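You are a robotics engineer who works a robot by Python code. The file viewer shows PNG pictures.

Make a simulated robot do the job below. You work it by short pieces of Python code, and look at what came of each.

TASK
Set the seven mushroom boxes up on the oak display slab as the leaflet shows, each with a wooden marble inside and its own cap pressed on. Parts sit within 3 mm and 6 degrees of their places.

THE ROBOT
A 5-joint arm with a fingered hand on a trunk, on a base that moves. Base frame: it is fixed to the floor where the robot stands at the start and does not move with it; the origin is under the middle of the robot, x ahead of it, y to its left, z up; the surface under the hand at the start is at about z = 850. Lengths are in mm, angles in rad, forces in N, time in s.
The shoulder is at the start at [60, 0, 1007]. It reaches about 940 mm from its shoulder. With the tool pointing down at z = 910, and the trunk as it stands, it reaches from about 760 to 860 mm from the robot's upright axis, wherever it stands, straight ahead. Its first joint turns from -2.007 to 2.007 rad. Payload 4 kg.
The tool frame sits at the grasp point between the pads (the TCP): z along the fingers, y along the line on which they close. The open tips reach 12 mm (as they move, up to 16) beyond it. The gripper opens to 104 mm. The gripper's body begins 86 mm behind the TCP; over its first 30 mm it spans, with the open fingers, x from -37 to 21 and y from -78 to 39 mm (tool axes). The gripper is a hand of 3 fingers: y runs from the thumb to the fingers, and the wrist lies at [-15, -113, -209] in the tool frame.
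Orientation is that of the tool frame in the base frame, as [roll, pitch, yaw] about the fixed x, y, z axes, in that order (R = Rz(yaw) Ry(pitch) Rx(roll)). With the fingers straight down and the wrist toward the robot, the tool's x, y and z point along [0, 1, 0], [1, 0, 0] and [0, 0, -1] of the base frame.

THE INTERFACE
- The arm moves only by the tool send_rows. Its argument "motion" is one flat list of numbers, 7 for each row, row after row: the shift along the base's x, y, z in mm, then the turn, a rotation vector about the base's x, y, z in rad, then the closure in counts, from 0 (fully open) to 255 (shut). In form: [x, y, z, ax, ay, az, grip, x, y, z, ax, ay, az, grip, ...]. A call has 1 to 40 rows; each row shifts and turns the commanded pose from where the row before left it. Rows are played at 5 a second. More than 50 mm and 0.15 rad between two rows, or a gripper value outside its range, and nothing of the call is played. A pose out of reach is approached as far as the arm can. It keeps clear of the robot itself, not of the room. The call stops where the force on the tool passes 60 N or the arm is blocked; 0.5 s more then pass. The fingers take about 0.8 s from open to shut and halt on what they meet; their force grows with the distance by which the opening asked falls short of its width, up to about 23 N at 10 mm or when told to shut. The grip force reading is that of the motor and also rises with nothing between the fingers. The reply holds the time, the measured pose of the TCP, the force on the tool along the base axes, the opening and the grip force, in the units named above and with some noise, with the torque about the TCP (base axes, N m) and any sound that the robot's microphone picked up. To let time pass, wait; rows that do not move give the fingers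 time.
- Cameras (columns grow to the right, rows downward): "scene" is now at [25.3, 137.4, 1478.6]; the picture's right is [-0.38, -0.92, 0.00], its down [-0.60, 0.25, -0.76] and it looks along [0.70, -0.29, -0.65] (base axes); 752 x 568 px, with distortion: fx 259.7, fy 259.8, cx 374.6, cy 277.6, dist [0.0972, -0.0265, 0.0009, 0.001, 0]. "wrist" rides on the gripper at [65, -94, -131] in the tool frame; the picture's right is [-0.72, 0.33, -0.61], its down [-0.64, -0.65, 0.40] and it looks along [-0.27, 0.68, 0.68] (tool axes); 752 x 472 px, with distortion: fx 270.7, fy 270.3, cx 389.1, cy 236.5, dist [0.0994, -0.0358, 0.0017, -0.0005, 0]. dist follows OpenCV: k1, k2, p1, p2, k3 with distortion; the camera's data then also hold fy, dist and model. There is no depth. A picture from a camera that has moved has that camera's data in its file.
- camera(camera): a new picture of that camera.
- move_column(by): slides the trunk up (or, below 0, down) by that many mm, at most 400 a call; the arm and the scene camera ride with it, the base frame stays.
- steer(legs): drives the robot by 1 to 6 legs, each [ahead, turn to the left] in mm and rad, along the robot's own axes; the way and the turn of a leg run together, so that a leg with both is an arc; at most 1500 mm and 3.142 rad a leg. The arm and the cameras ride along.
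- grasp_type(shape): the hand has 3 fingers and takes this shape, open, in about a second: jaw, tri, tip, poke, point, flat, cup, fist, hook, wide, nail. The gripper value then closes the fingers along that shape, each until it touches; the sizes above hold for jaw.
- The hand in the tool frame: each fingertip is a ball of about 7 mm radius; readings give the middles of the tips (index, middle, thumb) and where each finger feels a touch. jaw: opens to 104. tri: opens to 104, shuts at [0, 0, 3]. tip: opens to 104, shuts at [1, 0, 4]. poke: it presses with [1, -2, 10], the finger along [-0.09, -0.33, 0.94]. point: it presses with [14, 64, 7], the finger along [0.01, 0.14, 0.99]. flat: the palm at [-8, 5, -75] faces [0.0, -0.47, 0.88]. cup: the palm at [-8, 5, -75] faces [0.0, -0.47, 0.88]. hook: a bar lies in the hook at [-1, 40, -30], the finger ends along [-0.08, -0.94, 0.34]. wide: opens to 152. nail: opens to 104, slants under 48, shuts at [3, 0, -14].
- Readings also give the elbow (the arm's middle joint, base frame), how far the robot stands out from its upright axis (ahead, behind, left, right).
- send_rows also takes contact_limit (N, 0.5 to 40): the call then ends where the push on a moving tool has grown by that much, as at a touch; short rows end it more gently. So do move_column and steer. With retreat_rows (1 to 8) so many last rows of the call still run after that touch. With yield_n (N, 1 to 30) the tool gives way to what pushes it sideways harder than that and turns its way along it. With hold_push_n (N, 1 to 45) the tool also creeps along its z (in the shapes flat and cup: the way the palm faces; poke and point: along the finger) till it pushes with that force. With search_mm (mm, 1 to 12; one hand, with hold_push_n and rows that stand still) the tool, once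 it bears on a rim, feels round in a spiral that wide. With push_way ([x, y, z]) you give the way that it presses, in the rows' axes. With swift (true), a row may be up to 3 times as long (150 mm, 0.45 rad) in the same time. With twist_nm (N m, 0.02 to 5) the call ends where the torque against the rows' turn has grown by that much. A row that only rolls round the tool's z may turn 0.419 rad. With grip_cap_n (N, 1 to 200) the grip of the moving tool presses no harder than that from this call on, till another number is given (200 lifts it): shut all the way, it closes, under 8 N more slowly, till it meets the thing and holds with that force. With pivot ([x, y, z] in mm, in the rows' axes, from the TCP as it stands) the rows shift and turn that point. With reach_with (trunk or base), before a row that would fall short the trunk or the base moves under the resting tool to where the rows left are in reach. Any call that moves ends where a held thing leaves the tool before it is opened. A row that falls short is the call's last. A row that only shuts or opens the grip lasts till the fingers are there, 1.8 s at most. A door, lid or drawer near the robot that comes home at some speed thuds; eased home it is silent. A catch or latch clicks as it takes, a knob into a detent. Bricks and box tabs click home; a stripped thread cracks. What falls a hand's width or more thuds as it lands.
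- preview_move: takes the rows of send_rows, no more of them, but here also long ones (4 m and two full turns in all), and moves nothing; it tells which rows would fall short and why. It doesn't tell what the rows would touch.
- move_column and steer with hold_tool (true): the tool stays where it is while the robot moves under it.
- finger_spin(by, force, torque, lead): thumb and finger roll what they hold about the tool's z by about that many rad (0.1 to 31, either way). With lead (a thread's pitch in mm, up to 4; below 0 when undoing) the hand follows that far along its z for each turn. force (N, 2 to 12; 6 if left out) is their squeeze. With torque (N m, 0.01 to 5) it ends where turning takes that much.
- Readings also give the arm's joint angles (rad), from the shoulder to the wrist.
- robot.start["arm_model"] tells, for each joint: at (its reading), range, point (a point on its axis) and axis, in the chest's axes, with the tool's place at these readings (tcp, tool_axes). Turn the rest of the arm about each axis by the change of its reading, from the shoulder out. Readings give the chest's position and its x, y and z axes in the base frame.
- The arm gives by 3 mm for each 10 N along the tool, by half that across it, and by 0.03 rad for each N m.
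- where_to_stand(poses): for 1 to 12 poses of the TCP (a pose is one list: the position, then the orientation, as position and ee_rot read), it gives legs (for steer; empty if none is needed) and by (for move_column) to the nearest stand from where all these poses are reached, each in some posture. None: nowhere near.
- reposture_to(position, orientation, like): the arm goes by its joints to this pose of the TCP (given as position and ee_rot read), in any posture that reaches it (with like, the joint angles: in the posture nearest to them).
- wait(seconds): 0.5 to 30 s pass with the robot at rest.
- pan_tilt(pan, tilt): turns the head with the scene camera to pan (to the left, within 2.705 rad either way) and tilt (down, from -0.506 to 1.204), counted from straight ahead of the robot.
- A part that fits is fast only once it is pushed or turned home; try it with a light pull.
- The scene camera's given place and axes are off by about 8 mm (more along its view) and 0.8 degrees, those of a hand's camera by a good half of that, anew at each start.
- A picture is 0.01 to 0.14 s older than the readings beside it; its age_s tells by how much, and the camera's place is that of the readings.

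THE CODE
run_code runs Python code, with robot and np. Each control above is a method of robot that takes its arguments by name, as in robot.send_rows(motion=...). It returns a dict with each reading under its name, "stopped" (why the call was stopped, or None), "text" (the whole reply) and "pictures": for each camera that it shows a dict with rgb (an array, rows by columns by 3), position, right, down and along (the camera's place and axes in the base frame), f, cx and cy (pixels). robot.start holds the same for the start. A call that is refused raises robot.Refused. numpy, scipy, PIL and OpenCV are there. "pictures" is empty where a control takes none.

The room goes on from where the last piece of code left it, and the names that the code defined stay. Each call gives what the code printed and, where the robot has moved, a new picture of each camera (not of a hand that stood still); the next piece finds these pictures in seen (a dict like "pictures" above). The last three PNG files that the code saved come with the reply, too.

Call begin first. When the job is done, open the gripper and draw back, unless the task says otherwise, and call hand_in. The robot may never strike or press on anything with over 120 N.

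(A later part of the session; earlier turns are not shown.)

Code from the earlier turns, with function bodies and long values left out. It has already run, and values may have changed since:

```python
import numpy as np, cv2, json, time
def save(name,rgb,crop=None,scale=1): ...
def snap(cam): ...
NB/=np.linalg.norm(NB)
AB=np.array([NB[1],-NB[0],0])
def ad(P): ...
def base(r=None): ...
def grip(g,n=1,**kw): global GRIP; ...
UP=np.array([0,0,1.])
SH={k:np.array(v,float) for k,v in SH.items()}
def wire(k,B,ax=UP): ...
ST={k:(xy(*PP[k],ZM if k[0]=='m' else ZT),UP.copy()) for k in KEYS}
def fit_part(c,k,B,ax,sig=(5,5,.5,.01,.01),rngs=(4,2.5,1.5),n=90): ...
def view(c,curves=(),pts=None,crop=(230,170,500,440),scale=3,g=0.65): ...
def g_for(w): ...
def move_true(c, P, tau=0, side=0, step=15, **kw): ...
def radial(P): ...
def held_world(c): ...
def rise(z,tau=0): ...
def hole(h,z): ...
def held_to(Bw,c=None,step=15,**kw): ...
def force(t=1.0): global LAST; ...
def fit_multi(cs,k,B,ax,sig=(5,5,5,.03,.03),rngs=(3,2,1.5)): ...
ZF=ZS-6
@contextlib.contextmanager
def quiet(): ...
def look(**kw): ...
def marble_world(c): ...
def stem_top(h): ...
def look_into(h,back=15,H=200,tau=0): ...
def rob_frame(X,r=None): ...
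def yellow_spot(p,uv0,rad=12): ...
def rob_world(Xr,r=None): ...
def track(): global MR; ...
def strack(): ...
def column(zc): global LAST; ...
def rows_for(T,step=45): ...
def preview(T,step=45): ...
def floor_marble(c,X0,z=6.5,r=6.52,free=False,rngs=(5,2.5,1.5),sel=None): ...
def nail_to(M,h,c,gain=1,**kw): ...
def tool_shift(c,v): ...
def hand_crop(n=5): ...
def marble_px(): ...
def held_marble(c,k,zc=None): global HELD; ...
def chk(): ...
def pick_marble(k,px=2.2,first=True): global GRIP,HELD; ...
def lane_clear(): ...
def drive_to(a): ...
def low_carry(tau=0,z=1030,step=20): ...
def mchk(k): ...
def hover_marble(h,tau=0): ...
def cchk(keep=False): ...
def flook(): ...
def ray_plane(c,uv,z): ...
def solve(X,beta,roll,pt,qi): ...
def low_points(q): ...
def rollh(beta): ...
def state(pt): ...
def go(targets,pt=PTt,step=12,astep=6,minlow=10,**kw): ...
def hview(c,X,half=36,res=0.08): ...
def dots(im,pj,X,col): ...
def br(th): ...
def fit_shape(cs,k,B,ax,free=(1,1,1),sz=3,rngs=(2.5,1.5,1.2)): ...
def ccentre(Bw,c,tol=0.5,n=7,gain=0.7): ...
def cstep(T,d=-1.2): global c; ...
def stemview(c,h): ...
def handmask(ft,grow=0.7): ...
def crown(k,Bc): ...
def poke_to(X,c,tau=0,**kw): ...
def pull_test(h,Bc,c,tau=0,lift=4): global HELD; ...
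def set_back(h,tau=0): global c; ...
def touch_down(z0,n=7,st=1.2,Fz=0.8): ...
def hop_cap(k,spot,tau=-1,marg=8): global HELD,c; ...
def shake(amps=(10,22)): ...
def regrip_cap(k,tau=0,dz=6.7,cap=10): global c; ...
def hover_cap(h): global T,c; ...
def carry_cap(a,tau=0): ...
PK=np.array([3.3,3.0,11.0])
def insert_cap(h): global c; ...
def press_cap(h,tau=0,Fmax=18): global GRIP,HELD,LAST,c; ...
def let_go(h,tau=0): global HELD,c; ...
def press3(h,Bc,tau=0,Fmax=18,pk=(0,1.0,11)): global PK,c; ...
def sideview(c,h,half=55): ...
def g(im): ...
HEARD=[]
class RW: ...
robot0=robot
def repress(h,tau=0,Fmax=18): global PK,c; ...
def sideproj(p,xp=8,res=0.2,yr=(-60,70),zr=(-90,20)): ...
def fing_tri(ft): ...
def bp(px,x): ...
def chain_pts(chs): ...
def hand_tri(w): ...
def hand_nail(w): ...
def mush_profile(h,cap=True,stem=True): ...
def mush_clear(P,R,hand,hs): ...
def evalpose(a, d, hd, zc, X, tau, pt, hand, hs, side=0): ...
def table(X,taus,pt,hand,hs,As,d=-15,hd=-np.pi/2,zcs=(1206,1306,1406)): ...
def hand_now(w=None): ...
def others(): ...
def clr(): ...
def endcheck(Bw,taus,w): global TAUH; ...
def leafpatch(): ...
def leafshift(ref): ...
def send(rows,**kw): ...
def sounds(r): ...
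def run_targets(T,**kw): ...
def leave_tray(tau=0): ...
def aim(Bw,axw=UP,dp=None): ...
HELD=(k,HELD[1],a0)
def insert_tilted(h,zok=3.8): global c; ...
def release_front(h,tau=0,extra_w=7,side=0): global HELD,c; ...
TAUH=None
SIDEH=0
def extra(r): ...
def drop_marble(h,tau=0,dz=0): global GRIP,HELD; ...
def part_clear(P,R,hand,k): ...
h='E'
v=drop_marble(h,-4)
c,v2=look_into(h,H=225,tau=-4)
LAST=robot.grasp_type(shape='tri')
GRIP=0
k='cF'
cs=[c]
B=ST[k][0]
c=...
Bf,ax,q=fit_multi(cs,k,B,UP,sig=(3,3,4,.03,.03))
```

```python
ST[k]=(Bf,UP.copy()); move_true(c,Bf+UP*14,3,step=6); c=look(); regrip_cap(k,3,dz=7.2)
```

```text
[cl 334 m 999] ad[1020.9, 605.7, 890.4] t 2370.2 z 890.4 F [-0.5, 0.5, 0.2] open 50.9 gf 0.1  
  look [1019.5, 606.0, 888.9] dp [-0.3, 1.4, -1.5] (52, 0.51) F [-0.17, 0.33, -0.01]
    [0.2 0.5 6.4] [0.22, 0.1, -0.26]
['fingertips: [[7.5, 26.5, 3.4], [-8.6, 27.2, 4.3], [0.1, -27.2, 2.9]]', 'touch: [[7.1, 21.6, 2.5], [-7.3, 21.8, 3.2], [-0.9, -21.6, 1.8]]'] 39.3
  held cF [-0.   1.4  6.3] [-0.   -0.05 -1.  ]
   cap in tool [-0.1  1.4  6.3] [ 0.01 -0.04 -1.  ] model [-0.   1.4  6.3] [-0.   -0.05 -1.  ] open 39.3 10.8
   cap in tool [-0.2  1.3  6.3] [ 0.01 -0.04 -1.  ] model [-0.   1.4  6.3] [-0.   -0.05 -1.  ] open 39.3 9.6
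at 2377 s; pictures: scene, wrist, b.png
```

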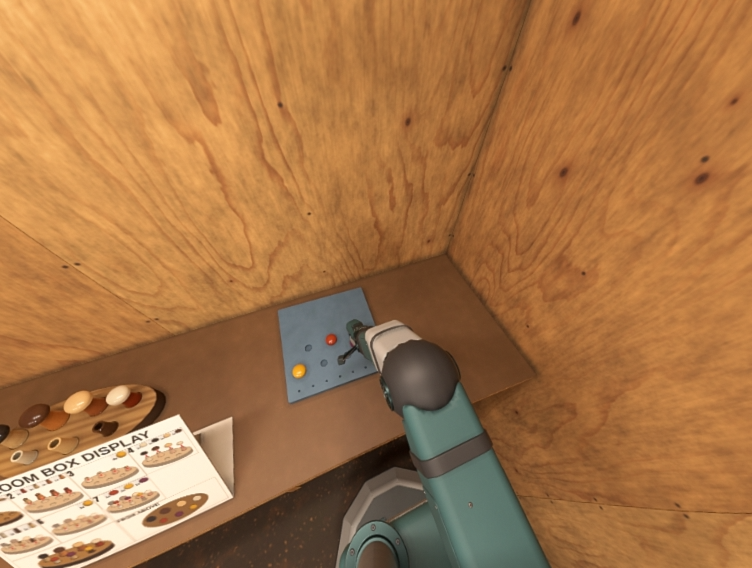

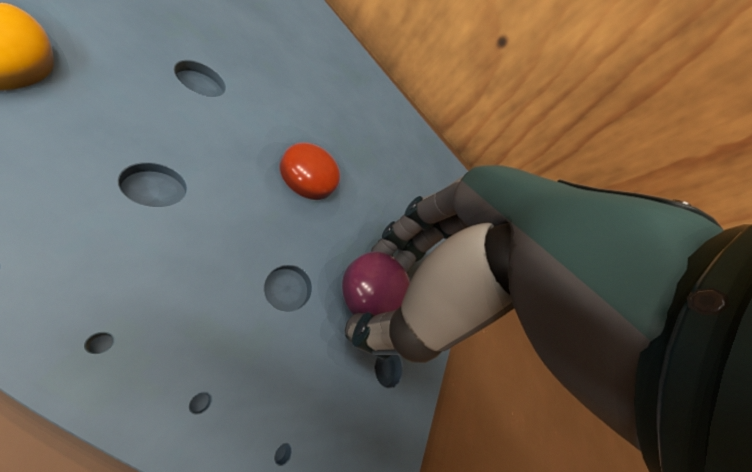

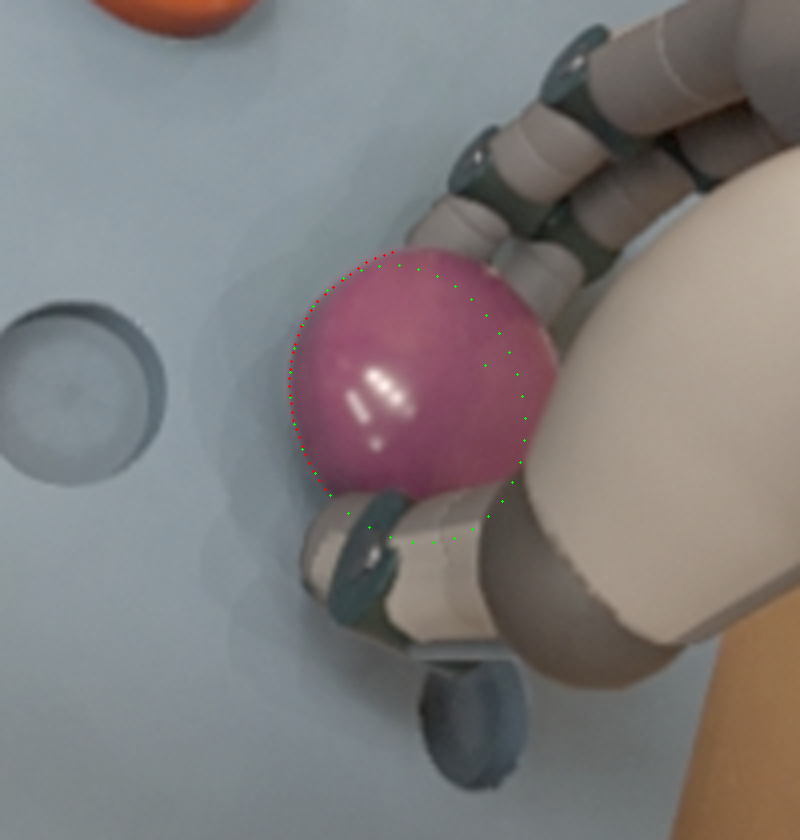

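```python
for i in range(2):
    shake((18,)); force(4); cchk()
c=flook(); B_,a_,q,pts=fit_part(c,k,*held_world(c),sig=(1.5,1.5,1,.04,.04),rngs=(2.5,1.5)); dd=np.linalg.norm(B_-held_world(c)[0]); print(dd,extra(LAST)); assert dd<1.2
carry_cap(190,3); h='F'; SKIPM=['F']; T=stem_top(h)
endcheck(T+UP*2,(7,8,9,10),2*SH[k][0]+5)
```

```text
cap in tool [0.1 1.1 6.4] [ 0.01 -0.04 -1.  ] model [-0.   1.4  6.3] [-0.   -0.05 -1.  ] open 37.7 10.0
   cap in tool [0.  1.1 6.4] [ 0.01 -0.04 -1.  ] model [-0.   1.4  6.3] [-0.   -0.05 -1.  ] open 37.4 9.8
0.27532470929321784 ['fingertips: [[8.4, 25.5, 3.8], [-8.4, 25.7, 5.3], [-0.4, -27.5, 2.3]]', 'touch: [[7.5, 21.1, 3.8], [-7.1, 22.1, 4.3], [-1.8, -21.4, 2.1]]']
   cap in tool [-0.   1.1  6.3] [ 0.01 -0.05 -1.  ] model [-0.   1.4  6.3] [-0.   -0.05 -1.  ] open 38.0 10.0
[190.04 -17.63  -1.56]
   cap in tool [-0.2  0.7  6.6] [ 0.01 -0.04 -1.  ] model [-0.   1.4  6.3] [-0.   -0.05 -1.  ] open 37.2 10.2
7 leaflet 3 roll mush 13 B part tilt 4.2
8 leaflet 7 roll mush 12 B part tilt 5.2
9 leaflet 11 roll mush 11 B part tilt 6.2
10 leaflet 14 roll mush 10 B part tilt 7.2
at 2402 s; pictures: scene, wrist
```

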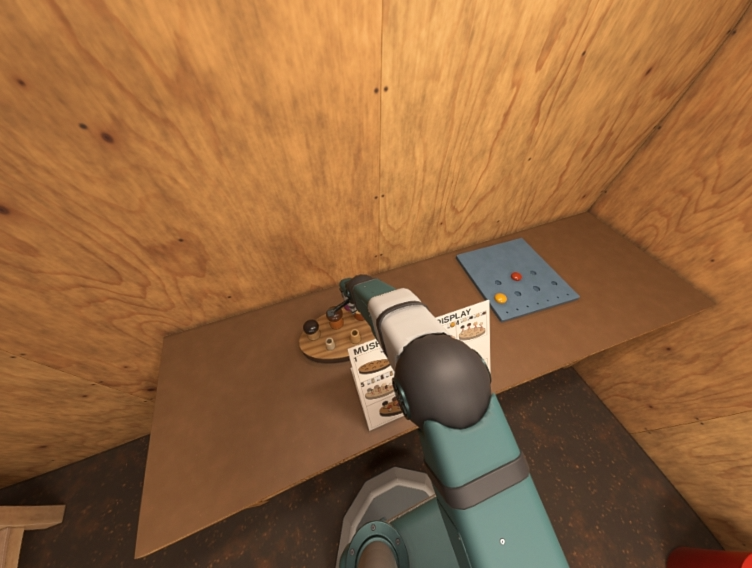

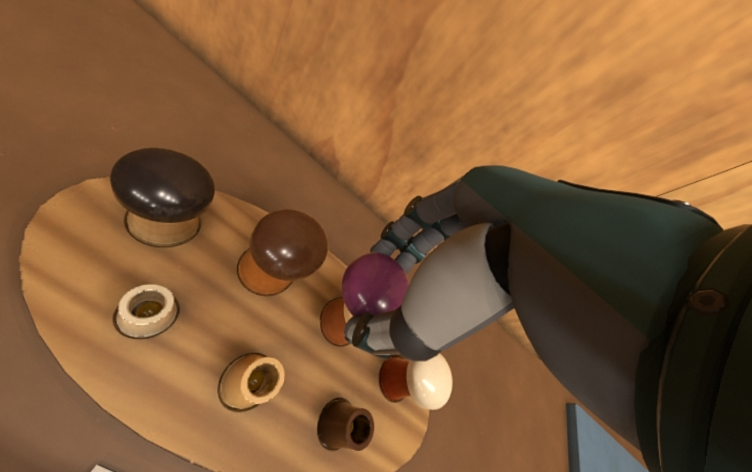

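```python
def hover_cap_t(h,tau,side=0):
    global c,T,TAUH,SIDEH
    k='c'+h; T=stem_top(h); TAUH=tau; SIDEH=side
    with quiet():
        held_to(T+UP*85,step=12); held_to(T+UP*52,step=10); c=look(); Bf,ax,q,pts=fit_part(c,'s'+h,*ST['s'+h],sig=(3,3,.2,.001,.001),rngs=(3,1.5))
    print('  stem',ad(Bf-ST['s'+h][0]).round(1),q,clr())
    if q[0]>25: ST['s'+h]=((Bf+ST['s'+h][0])/2*[1,1,0]+UP*ST['s'+h][0][2],UP.copy()); T=stem_top(h)
    v1=view(c,[wire('s'+h,*ST['s'+h]),wire(k,*held_world(c))],None,(270,190,470,400),4)
    with quiet(): held_to(T+UP*22,c,step=8); c=look()
    c=ccentre(T+UP*9.5+radial(T)*0.1*tau*0.6,c); print(clr())
    save('a.png',np.hstack([v1,view(c,[wire('s'+h,*ST['s'+h]),wire(k,*held_world(c))],None,(270,190,470,400),4)]))
def insert_cap_t(h,zok=3.6,zstop=2.3):
    global c
    T=stem_top(h)+radial(stem_top(h))*0.05*(TAUH or 0)
    for i in range(16):
        F=cstep(T); e=held_world(c)[0]-T
        if F[2]>1.3:
            if e[2]<zok: print(clr()); return True
            L=np.linalg.norm(F[:2]); d=F[:2]/L*0.6 if L>0.9 else -e[:2]*.7
            send([[d[0],d[1],2.0,0,0,0,GRIP]])
        elif e[2]<zstop: print(clr()); return True
        elif e[2]>6.5 and np.linalg.norm(e[:2])>0.9: send([[-e[0]*.6,-e[1]*.6,0,0,0,0,GRIP]])
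    return False
hover_cap_t(h,9); ok=insert_cap_t(h); print(ok,HEARD)
save('b.png',view(c,[wire('s'+h,*ST['s'+h]),wire(k,*held_world(c))],None,(270,190,470,400),4))
```

```text
stem [-0.6 -0.5  0. ] (34, 0.38) leaflet 31 cam, mushrooms 39B
   err [ 1.  -1.5 12.8] held [-0.1  0.6  6.4] [-0.   -0.05 -1.  ] axis [-0.01  0.11  0.99] (121, 0.5)
   err [ 1.1  1.3 -0.3] held [-0.2  0.7  6.4] [-0.   -0.05 -1.  ] axis [-0.01  0.11  0.99] (123, 0.42)
   err [0.4 0.5 0.5] held [-0.   1.   6.3] [-0.   -0.05 -1.  ] axis [-0.    0.11  0.99] (124, 0.46)
   err [-0.1  0.2 -0.3] held [-0.   1.   6.3] [-0.   -0.05 -1.  ] axis [-0.    0.11  0.99] (123, 0.41)
leaflet 16 roll, mushrooms 17B
  model [-0.5 -0.3  8. ] seen [-0.4 -0.4  8. ] F [-0.12  0.14 -0.17] [-0.03, 0.01, 0.03] 37.2 []
  model [-0.4  0.1  5.6] seen [-0.6  0.   5.6] F [-0.02  0.1  -0.09] [0.0, 0.01, 0.01] 37.6 []
  model [-0.4  0.4  5.2] seen [-0.6  0.3  5.2] F [ 0.43  0.19 -0.39] [0.03, -0.01, 0.0] 37.6 []
  model [-0.8 -0.2  4.3] seen [-1.  -0.3  4.3] F [-0.12 -0.11 -0.22] [-0.01, 0.03, 0.0] 37.6 []
  model [-1.1  0.1  2.7] seen [-1.2 -0.1  2.7] F [-0.04 -0.07 -0.01] [0.0, 0.0, -0.02] 37.6 []
  model [-1.3 -0.5  2.8] seen [-1.4 -0.7  2.8] F [ 0.12 -0.2   0.08] [-0.03, -0.05, -0.02] 36.8 []
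  model [-1.1 -0.1  1.9] seen [-0.9 -0.   1.9] F [ 0.26 -0.57  3.26] [0.01, -0.03, -0.04] 38.1 []
leaflet 12 roll, mushrooms 12B
True []
at 2422 s; pictures: scene, wrist, a.png, b.png
```

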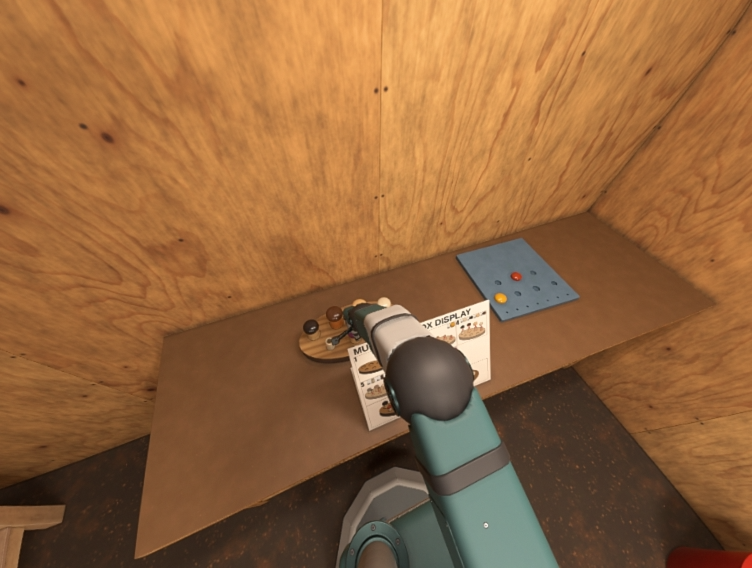

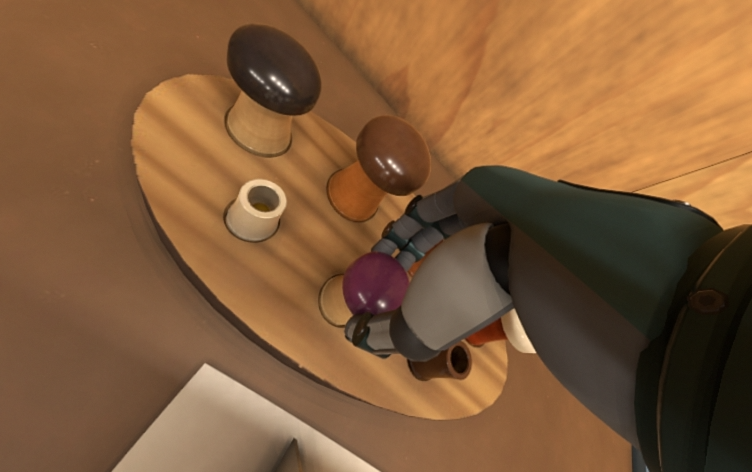

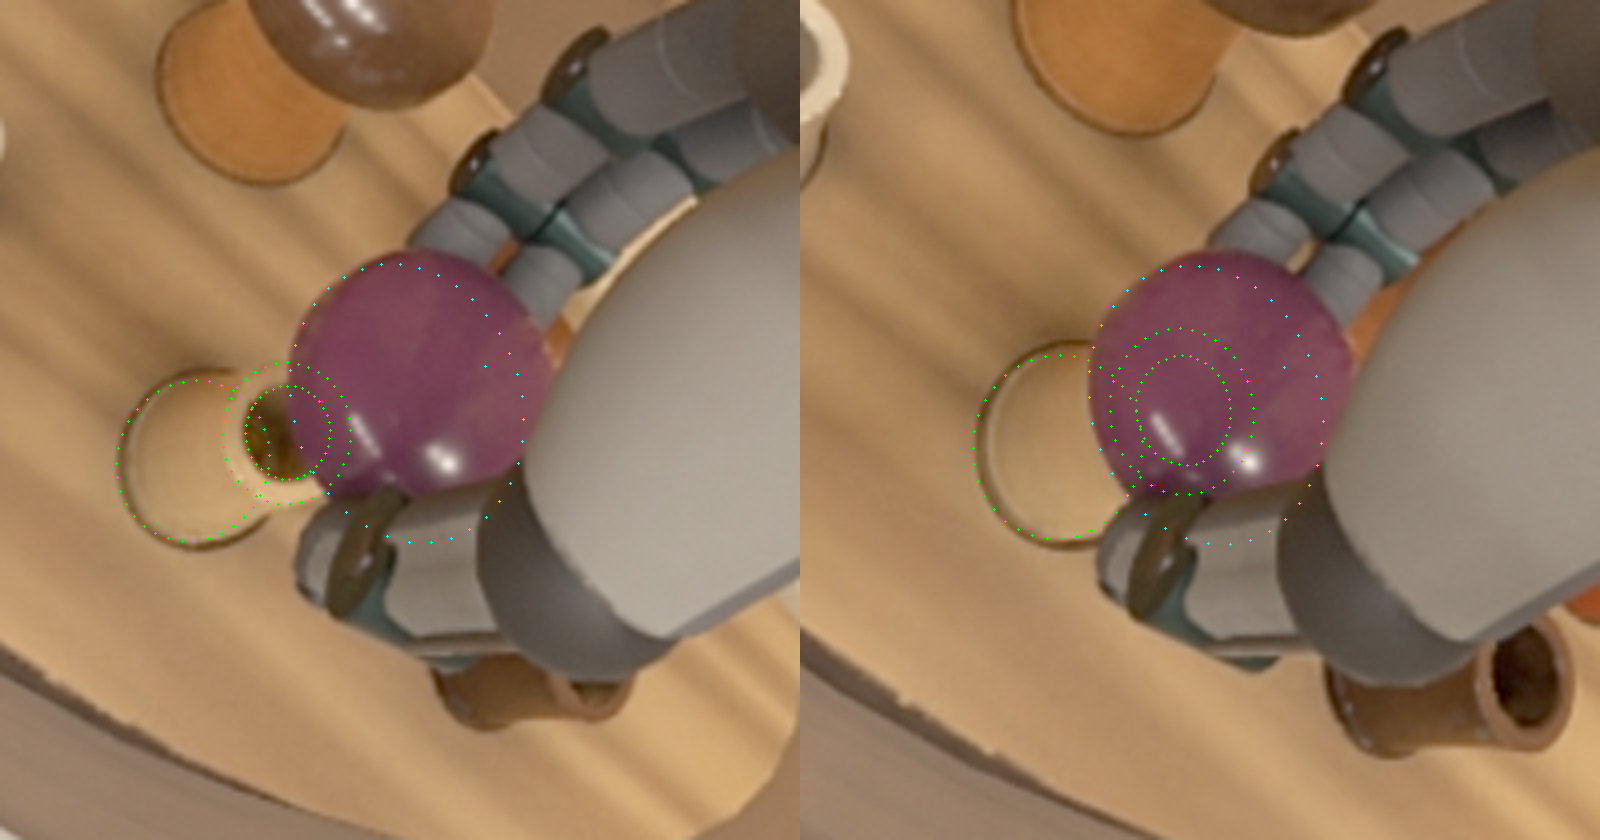

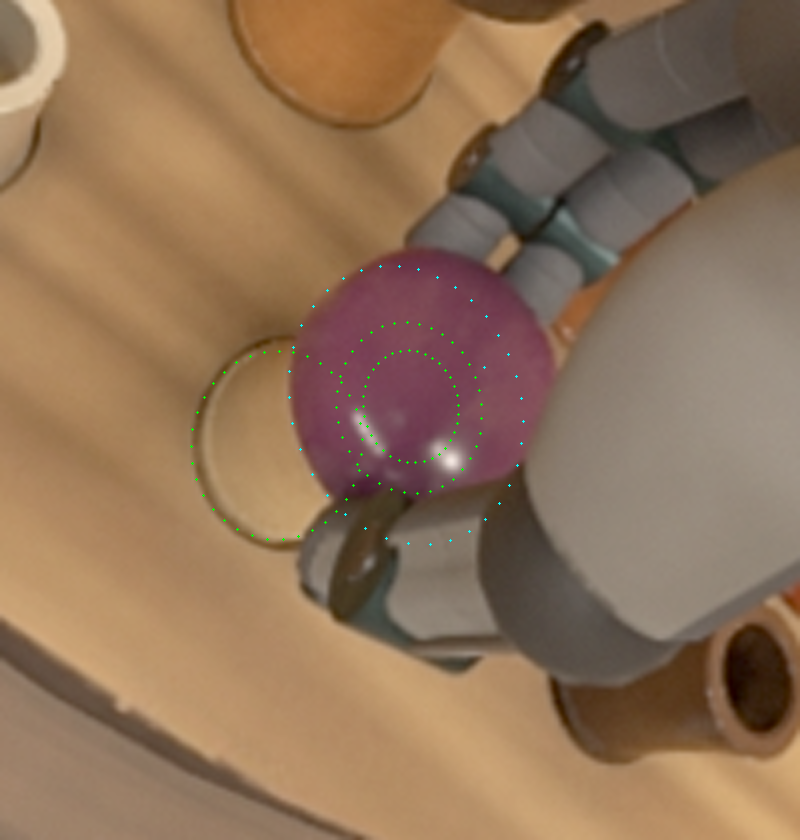

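```python
def let_go_t(h,tau,side=0,w=7):
    global c,HELD
    k='c'+h; T=stem_top(h)
    grip(g_for(2*SH[k][0]+w),3); HELD=None; print(clr(),LAST['opening'],extra(LAST)[:2])
    with quiet():
        c1=look(); move_true(c1,c1['P']+UP*30,tau,side,step=6); c2=look()
        move_true(c2,c2['P']+UP*18,tau); c3=look(); c=c3
    Bc,ax,q=fit_multi([c2,c3],k,T+UP*0.7,UP,sig=(3,3,1,.04,.04)); print('CAP',ad(Bc-T).round(1),ad(ax).round(3),q)
    save('a.png',np.hstack([view(cc,[wire(k,T+UP*.7)],None,(270,190,470,400),3) for cc in (c1,c2,c3)]))
    assert abs(Bc[2]-T[2])<2.5 and ax[2]>0.996
    return Bc
def press_t(h,Bc,tau,Fmax=16,pk=(0.7,0.3,11)):
    global c,PK
    k='c'+h; Cr=crown(k,Bc); PK=np.array(pk,float); n0=len(HEARD)
    grip(255,4,grip_cap_n=15)
    with quiet():
        c=look(); poke_to(Cr+UP*5,c,tau,step=6); c=look()
        for i in range(3):
            e=c['P']+c['R']@PK-Cr
            if np.linalg.norm(e[:2])<0.8: break
            send([[-e[0]*.7,-e[1]*.7,0,0,0,0,GRIP]]); c=look()
    print(clr())
    for i in range(18):
        r=send([[0,0,-1.5,0,0,0,GRIP]]); F=force(0.6)
        if F[2]>1:
            with quiet(): c=look()
            print('  ',ad(c['P']+c['R']@PK-Cr).round(1),ad(F).round(1),clr(),HEARD[n0:])
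        if F[2]>Fmax or len(HEARD)>n0 or np.linalg.norm(F[:2])>0.17*F[2]+1.2: break
    save('b.png',view(c,[wire(k,Bc)],None,(270,190,470,400),4))
    force(0.8); send([[0,0,3,0,0,0,GRIP]]*4+[[0,0,10,0,0,0,GRIP]]*3); print(HEARD[n0:])
    T=stem_top(h)
    with quiet(): c2=look(); move_true(c2,c2['P']+UP*20+AB*25,tau,step=10); c3=look()
    Bc2,ax,q=fit_multi([c2,c3],k,T+UP*0.7,UP,sig=(3,3,1,.02,.02)); print('CAP off seat axis',ad(Bc2-hole(h,T[2])).round(1),ad(ax).round(3),q); c=c3
    ST[k]=(Bc2*[1,1,0]+UP*(T[2]+.6),UP.copy()); return len(HEARD)>n0
Bc=let_go_t(h,9); ok=press_t(h,Bc,5.5)
```

```text
leaflet 11 roll, mushrooms 10B 50.9 ['fingertips: [[8.8, 33.0, 4.4], [-7.7, 32.5, 3.9], [0.0, -33.9, 2.9]]', "joints allow a turn about the tool's z of: [0.0, 0.0]"]
CAP [-0.2  0.3  1. ] [-0.02 -0.02  1.  ] (129, 0.46, [0.37, 0.18, 0.63, 2.87, 2.56])
leaflet 12 cam, mushrooms 39B
   [-0.4  0.4  2. ] [-0.   0.4  2.4] leaflet 11 cam, mushrooms 39B []
   [-0.1  0.7  1.8] [-1.1  0.4  4.9] leaflet 11 cam, mushrooms 38B []
   [-0.1  0.5  1.7] [-0.9  1.4  6.9] leaflet 11 cam, mushrooms 39B []
   [-0.   1.4  1.4] [-0.9  0.2 10.1] leaflet 11 cam, mushrooms 38B []
   [0.  1.6 1.4] [-1.1  0.9 12.2] leaflet 12 cam, mushrooms 37B []
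   [0.1 1.9 1.3] [ 0.3  0.2 16. ] leaflet 12 cam, mushrooms 37B []
[]
CAP off seat axis [ 0.3 -0.8  1.5] [-0.   -0.01  1.  ] (152, 0.42, [0.25, 0.13, 0.53, 1.78, 1.78])
at 2447 s; pictures: scene, wrist, a.png, b.png
```

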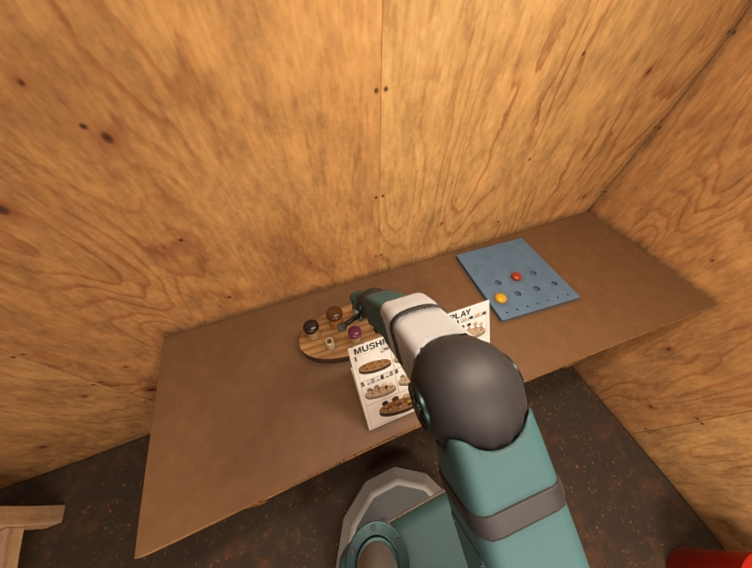

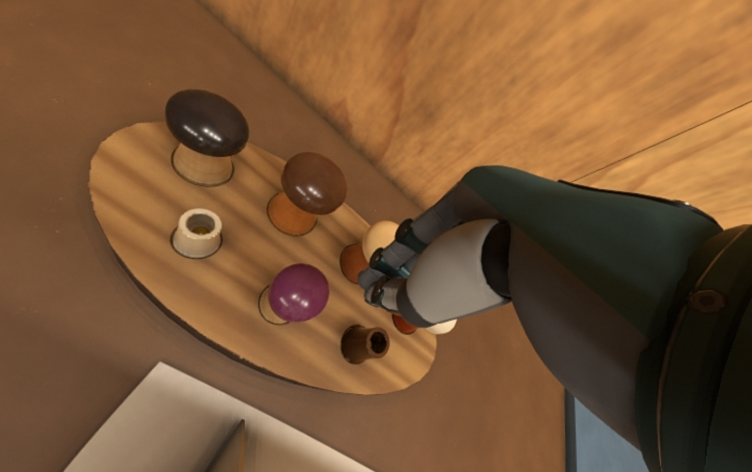

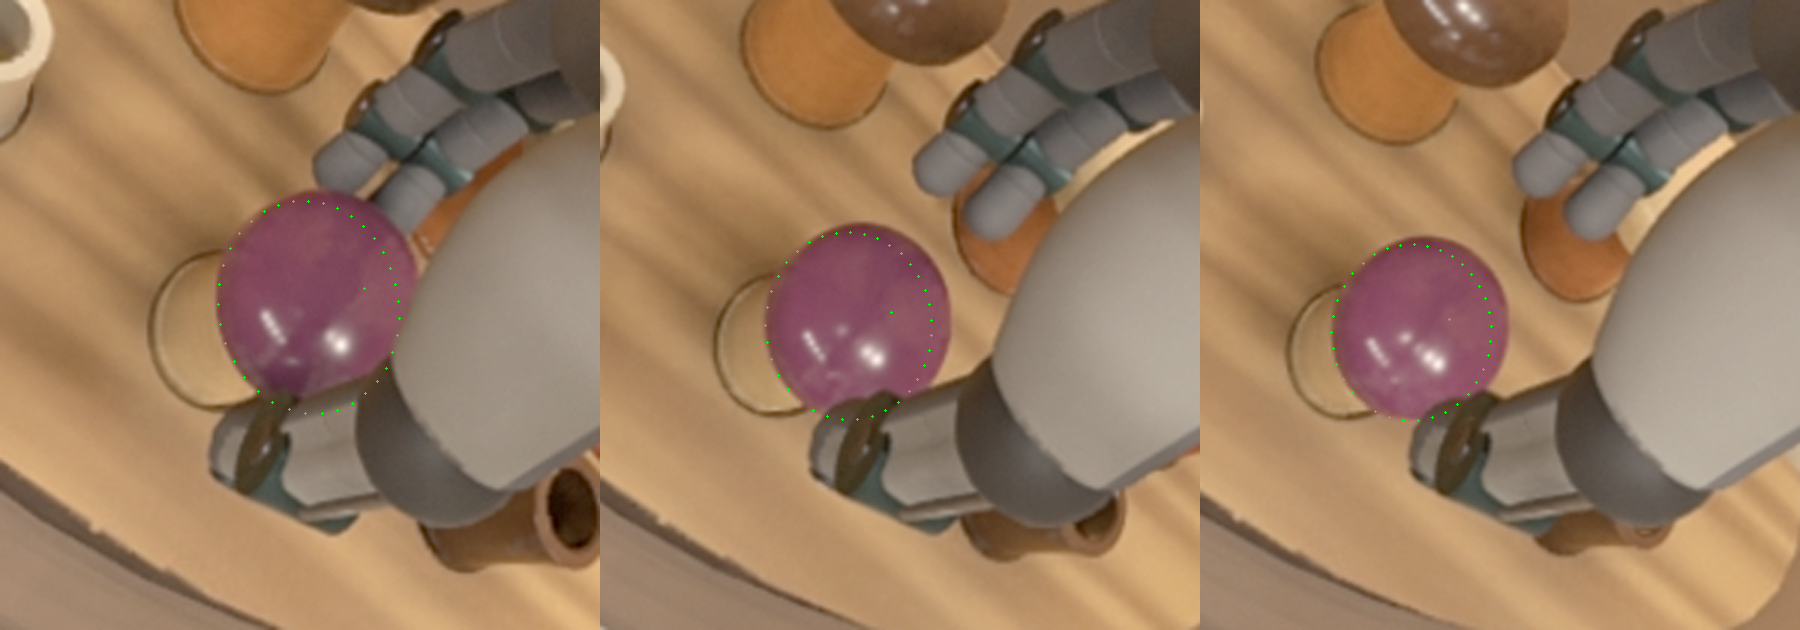

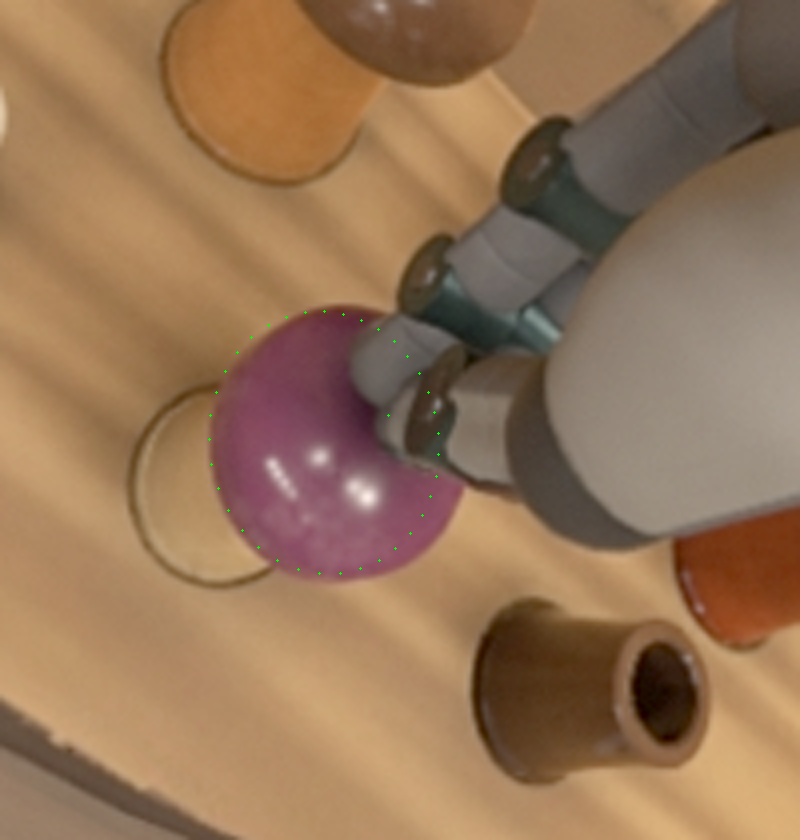

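```python
print(type(robot),type(robot0),robot is robot0, send.__globals__ is globals())
```

```text
<class '__main__.Robot'> <class '__main__.Robot'> True True
at 2447 s; pictures: none, as the robot has not moved
```

```python
def note(r):
    for l in r['text'].split('\n'):
        if l.startswith('heard'): HEARD.append((r.get('t'),l))
    return r
def _send(rows,**kw):
    global LAST
    for i in range(0,len(rows),40):
        LAST=note(robot.send_rows(motion=[float(x) for row in rows[i:i+40] for x in row],**kw))
        if LAST['stopped']: break
    return LAST
def force(t=1.0):
    global LAST
    LAST=note(robot.wait(seconds=t)); return np.array(LAST['mean force'])
def shot(cam='wrist'):
    global LAST
    m=note(robot.wait(seconds=0.5)); LAST=m; p=snap(cam); p['m']={k:v for k,v in m.items() if k!='pictures'}; return p
Bc=ST['cF'][0]; ST.pop('cF'); move_true(c,Bc+UP*52,6.5,step=10); ok=press_t(h,Bc,6.5,Fmax=17)
```

```text
[cl 20 m 52B] ad[226.6, 617.9, 992.8] t 2448.8 z 992.8 F [0.5, -0.6, 0.2] open 0.1 gf 14.9  
leaflet 12 cam, mushrooms 39B
   [-0.8  1.2  2.4] [0.1 0.1 4. ] leaflet 13 cam, mushrooms 38B []
   [-1.1  1.5  2.1] [0.1 0.1 6. ] leaflet 13 cam, mushrooms 38B []
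   [-1.1  1.4  2. ] [0.1 0.4 8.1] leaflet 13 cam, mushrooms 38B []
   [-1.1  1.9  1.8] [ 0.1  0.7 11.5] leaflet 13 cam, mushrooms 37B []
   [-0.9  2.3  1.5] [-0.3  0.4 13.2] leaflet 13 cam, mushrooms 37B []
   [-0.7  2.6  1.5] [-0.5  0.3 15.3] leaflet 13 cam, mushrooms 37B []
   [-0.8  2.9  1.3] [-1.  -0.5 18.7] leaflet 14 cam, mushrooms 36B []
[]
CAP off seat axis [ 0.1 -0.7  1.7] [-0.   -0.01  1.  ] (154, 0.45, [0.25, 0.13, 0.53, 1.78, 1.77])
at 2471 s; pictures: scene, wrist, b.png
```

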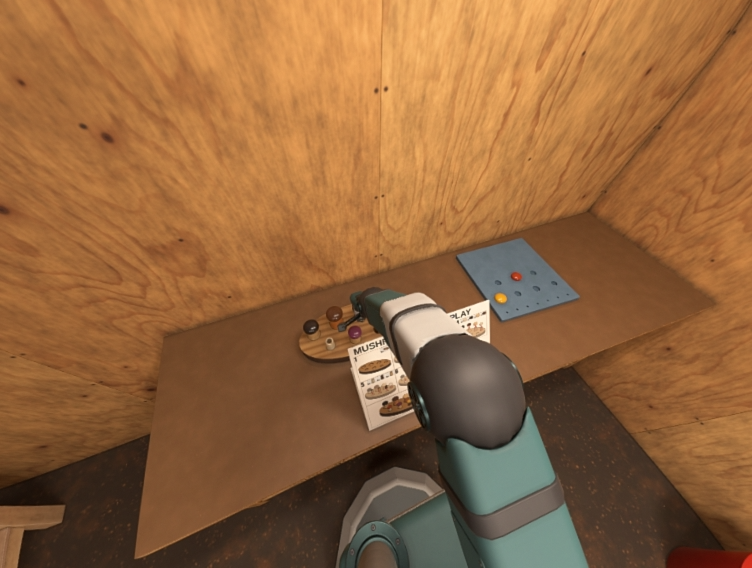

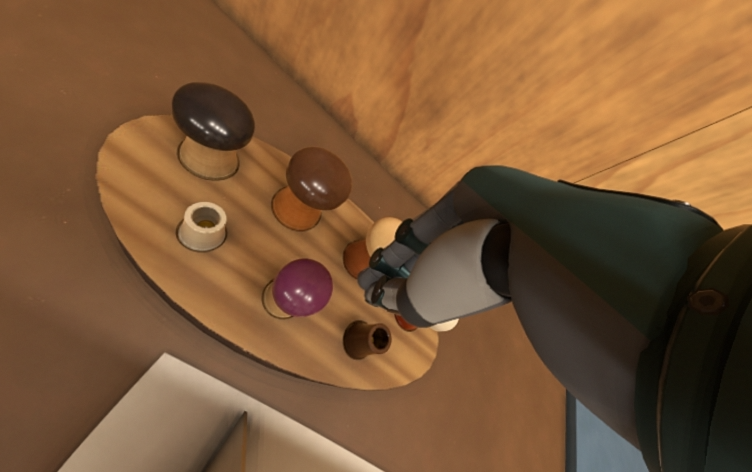

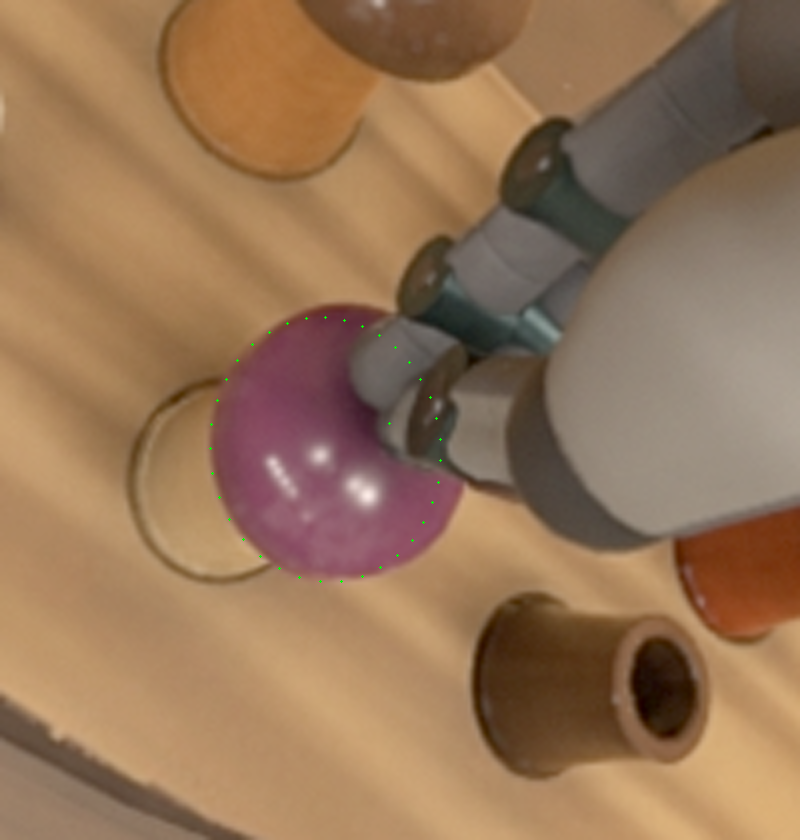

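```python
def pull_t(h,tau,side=0,lift=3.5,dz=7.3):
    global c
    k='c'+h; Bc=ST[k][0]; G=Bc+UP*dz+radial(Bc)*3.5*np.sin(np.radians(tau)); grip(g_for(2*SH[k][0]+7),3)
    with quiet():
        move_true(c,G+UP*35,tau,side,step=10); c=look(); move_true(c,G+UP*18,tau,side,step=8); c=look()
        e=G+UP*18-c['P']
        if np.linalg.norm(e[:2])>0.8: send([list(e*.7)+[0,0,0,GRIP]]); c=look()
        r=move_true(c,G,tau,side,step=5,contact_limit=2); assert not r['stopped']; c=look()
        for i in range(3):
            e=G-c['P']
            if np.linalg.norm(e[:2])<0.9 and abs(e[2])<1.0: break
            send([list(e*.7)+[0,0,0,GRIP]]); c=look()
    print(ad(c['P']-G).round(1),clr())
    grip(255,4,grip_cap_n=5); print(extra(LAST)[:2]); c0=look(); ims=[stemview(c0,h)]
    send([[0,0,lift/2,0,0,0,GRIP]]*2); F=force(0.8); c=look(); print('lift',round(c['P'][2]-c0['P'][2],1),F); ims.append(stemview(c,h))
    save('a.png',np.hstack(ims))
    for i in range(7):
        send([[0,0,-1.1,0,0,0,GRIP]]); F=force(0.5)
        with quiet(): c=look()
        print('   ',round(c['P'][2]-c0['P'][2],1),F)
        if F[2]>0.8 or c['P'][2]-c0['P'][2]<0.3: break
    grip(g_for(2*SH[k][0]+7),3)
    with quiet():
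        c1=look(); move_true(c1,c1['P']+UP*30,tau,side,step=6); c2=look()
        move_true(c2,c2['P']+UP*40+AB*20,tau); c3=look(); c=c3
    T=hole(h,ZF+SH['s'+h][1]); Bc,ax,q=fit_multi([c2,c3],k,T+UP*0.7,UP,sig=(3,3,1,.02,.02)); print('CAP off seat axis',ad(Bc-T).round(1),ad(ax).round(3),q,HEARD)
    return ims
ims=pull_t('F',9)
```

```text
[-0.7 -0.6 -0.1] leaflet 11 roll, mushrooms 11B
['fingertips: [[9.0, 26.7, 4.1], [-8.6, 28.3, 2.9], [0.5, -27.1, 3.8]]', 'touch: [[7.9, 21.8, 4.0], [-6.7, 22.6, 4.1], [-1.2, -21.0, 0.6]]']
  look [226.2, 618.3, 946.3] dp [-1.4, -0.3, -0.7] (124, 0.46) F [-0.21, 0.4, 0.06]
  look [226.2, 619.0, 950.1] dp [0.2, -0.1, -0.3] (125, 0.44) F [0.16, 0.23, -0.69]
lift 3.7 [-0.2  -0.17 -0.64]
    3.7 [-0.05 -0.01 -0.33]
    1.7 [ 0.3  -0.33 -0.61]
    0.4 [ 0.06 -0.01 -0.25]
    -0.1 [ 0.13  0.25 -1.09]
CAP off seat axis [ 0.6 -0.3  1.3] [-0.01 -0.01  1.  ] (144, 0.49, [0.26, 0.14, 0.51, 1.79, 1.73]) []
at 2495 s; pictures: scene, wrist, a.png
```

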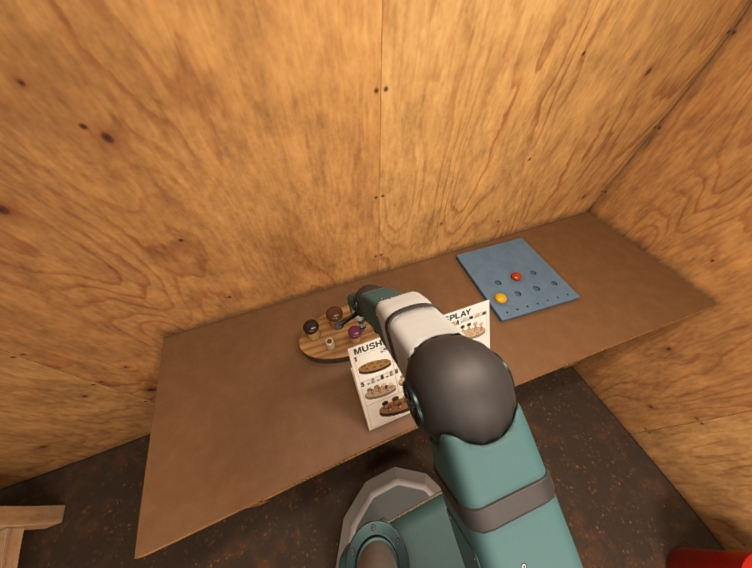

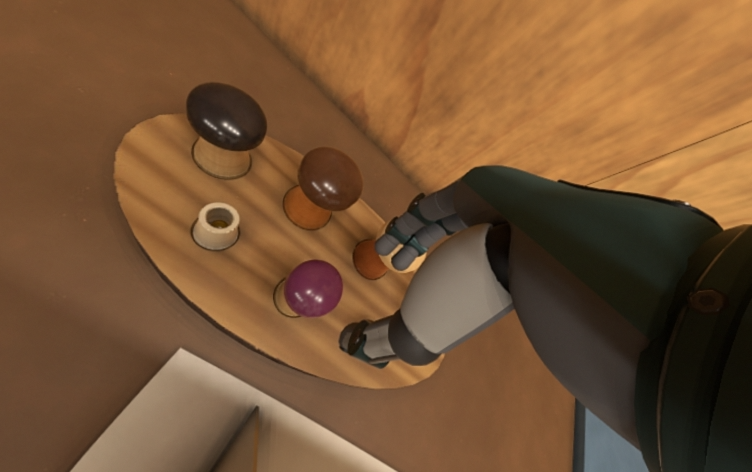

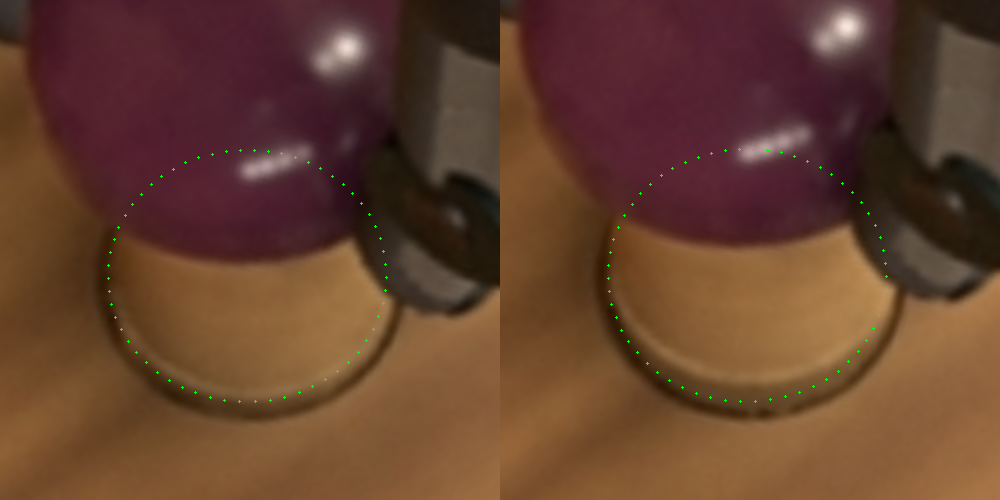

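```python
SKIPM=[]; TAUH=None; rise(1035,9); low_carry(); k='cG'; grip(g_for(2*SH[k][0]+8),3)
with quiet(): drive_to(835-60)
print(base()); hop_cap(k,(850,600))
cs=[c]; B=ST[k][0]
for d in (UP*45,UP*45+AB*45,UP*28):
    move_true(c,B+d,3,step=12,verbose=False); c=look(skip=(k,)); cs.append(c)
Bf,ax,q=fit_multi(cs,k,B,UP,sig=(3,3,4,.03,.03)); print(ad(Bf).round(1),ad(ax).round(3),q)
```

```text
[cl 53 m 999] ad[246.3, 619.6, 1034.9] t 2495.3 z 1034.9 F [-0.6, -0.1, -0.1] open 50.8 gf 0.0  
[cl 61 m 999] ad[240.0, 684.0, 1028.9] t 2496.5 z 1028.9 F [-0.5, -0.4, -0.3] open 50.8 gf 0.0  
[775.17 -14.34  -1.57]
   touched 3 [0.   0.18 1.3 ] ['touch: [-, -, [4.4, -37.1, 11.1]]']
  look [813.4, 590.3, 880.1] dp [0.6, 0.1, 0.4] (18, 0.41) F [0.0, 0.18, 1.74]
   tcp over tray 11.3
['fingertips: [[8.3, 25.0, 4.1], [-9.2, 23.5, 3.3], [0.0, -27.9, 3.1]]', 'touch: [[7.6, 18.5, 4.9], [-7.0, 18.8, 5.5], [0.7, -23.6, 5.1]]'] 35.7
  held cG [ 0.4 -1.1 11. ] [-0.01  0.02 -1.  ]
  look [814.0, 589.7, 891.4] dp [0.0, 0.0, 0.0] (0, 0.0) F [-0.47, -0.46, -0.31]
  fit (42, 0.31) base [813.5 588.7 880.2] axis [0.01 0.01 1.  ]
[cl 160 m 999] ad[850.4, 601.6, 892.0] t 2518.5 z 892.0 F [0.2, -0.2, -0.2] open 35.3 gf 6.9  
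   touched 4 [-0.43 -0.41  1.95] ['touch: [[9.0, 19.2, 4.9], [-7.1, 18.6, 4.6], [1.2, -21.7, 3.6]]']
  look [850.6, 600.6, 886.6] dp [0.0, 0.0, 0.0] (0, 0.0) F [-0.47, -0.33, 2.6]
   cap base over tray 6.8
  look [849.2, 601.7, 885.0] dp [0.0, 0.0, 0.0] (0, 0.0) F [-0.05, 0.03, -0.08]
   stands [848.7 601.4 874.9] (52, 0.43)
  look [850.9, 600.1, 921.8] dp [0.0, 0.0, 0.0] (0, 0.0) F [0.0, 0.05, 0.02]
  look [891.9, 602.4, 915.9] dp [-0.6, 0.2, -0.1] (6, 0.12) F [0.23, 0.24, 0.0]
  look [848.5, 601.7, 903.7] dp [0.0, 0.0, 0.0] (0, 0.0) F [-0.21, -0.28, 0.2]
[849.5 601.3 876.2] [-0.   -0.01  1.  ] (233, 0.74, [0.28, 0.12, 0.43, 2.11, 1.99])
at 2532 s; pictures: scene, wrist, a.png
```

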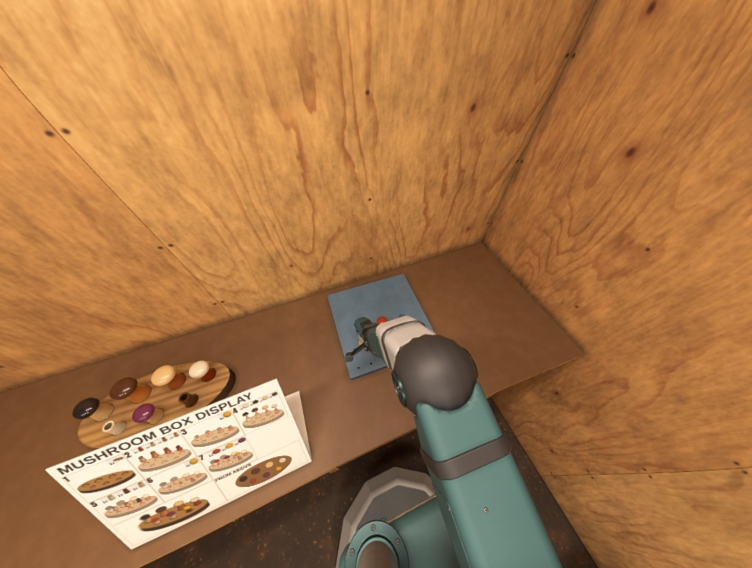

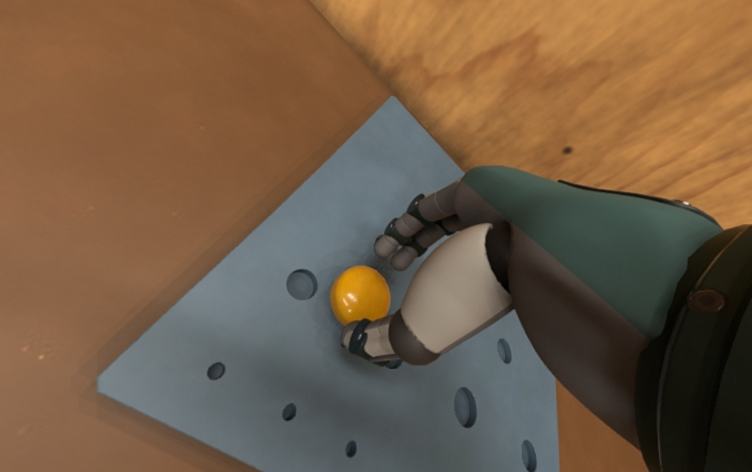

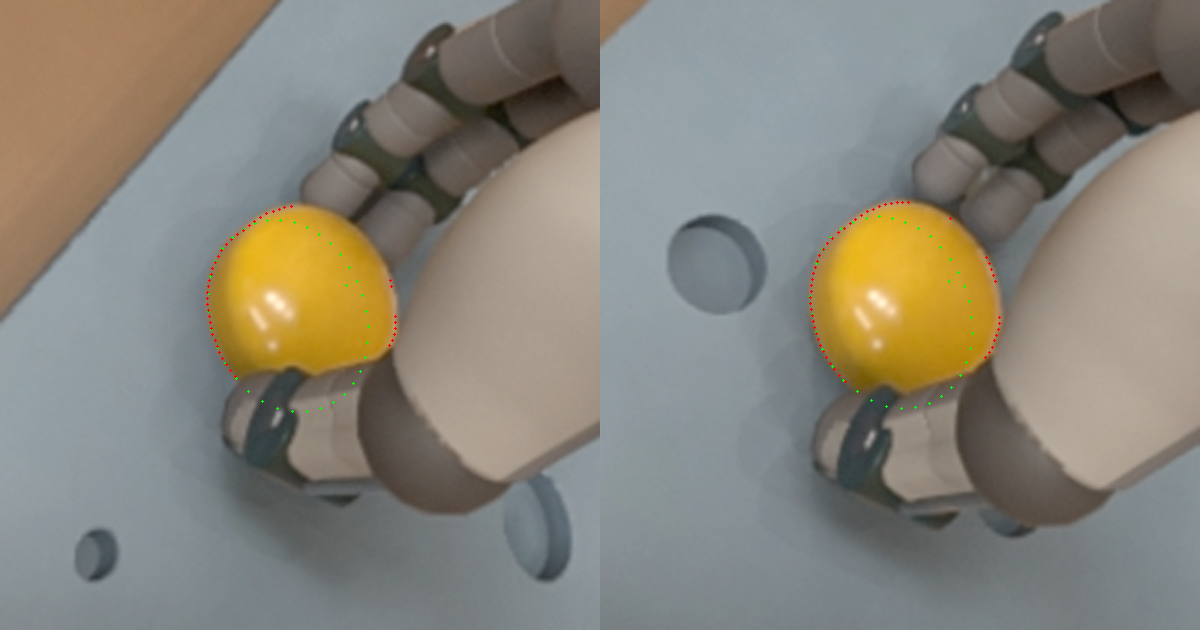

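```python
print(k, Bf, ST[k], SH[k])
c=look()
```

```text
cG [ 844.08 -608.9   876.18] (array([ 843.92, -608.1 ,  874.93]), array([0., 0., 1.])) [20.95  7.53 11.39]
  look [847.0, 600.8, 903.5] dp [-1.5, 1.1, -0.2] (23, 0.33) F [-0.16, 0.49, 0.23]
at 2532 s; pictures: scene, wrist
```

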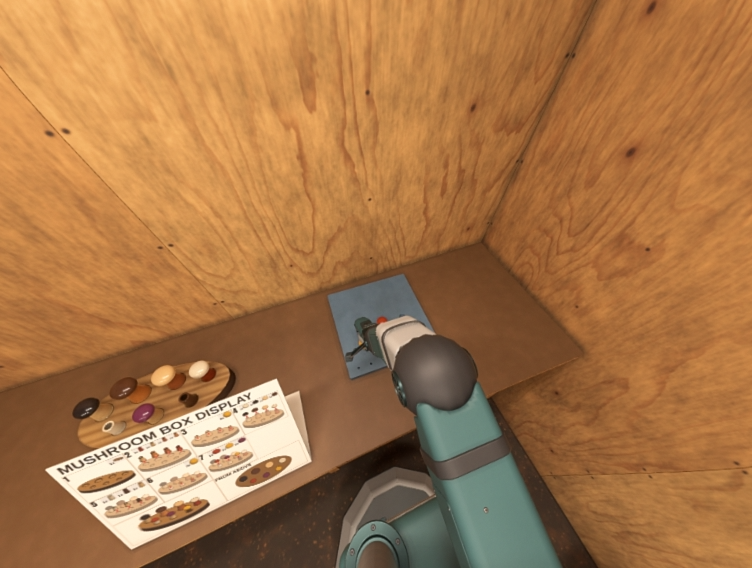

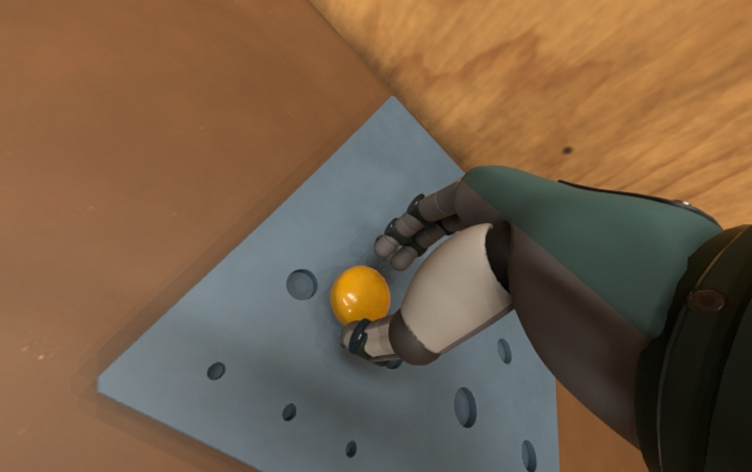

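```python
ST[k]=(Bf*[1,1,0]+UP*874.8,UP.copy())
c=look(); move_true(c,ST[k][0]+UP*14,3,step=6); c=look()
save('a.png',view(c,[wire(k,*ST[k])],None,(270,190,470,400),4))
print(ad(c['P']-ST[k][0]).round(1))
```

```text
look [847.7, 600.6, 903.5] dp [-1.4, 0.4, -0.2] (23, 0.31) F [0.08, 0.1, -0.08]
[cl 162 m 999] ad[849.7, 600.6, 889.3] t 2533.7 z 889.3 F [0.0, -0.4, 0.8] open 47.8 gf 0.1  
  look [850.5, 600.0, 889.2] dp [-0.3, -0.7, -0.2] (22, 0.25) F [0.17, -0.08, -0.04]
[ 0.9 -1.2 14.4]
at 2534 s; pictures: scene, wrist, a.png
```

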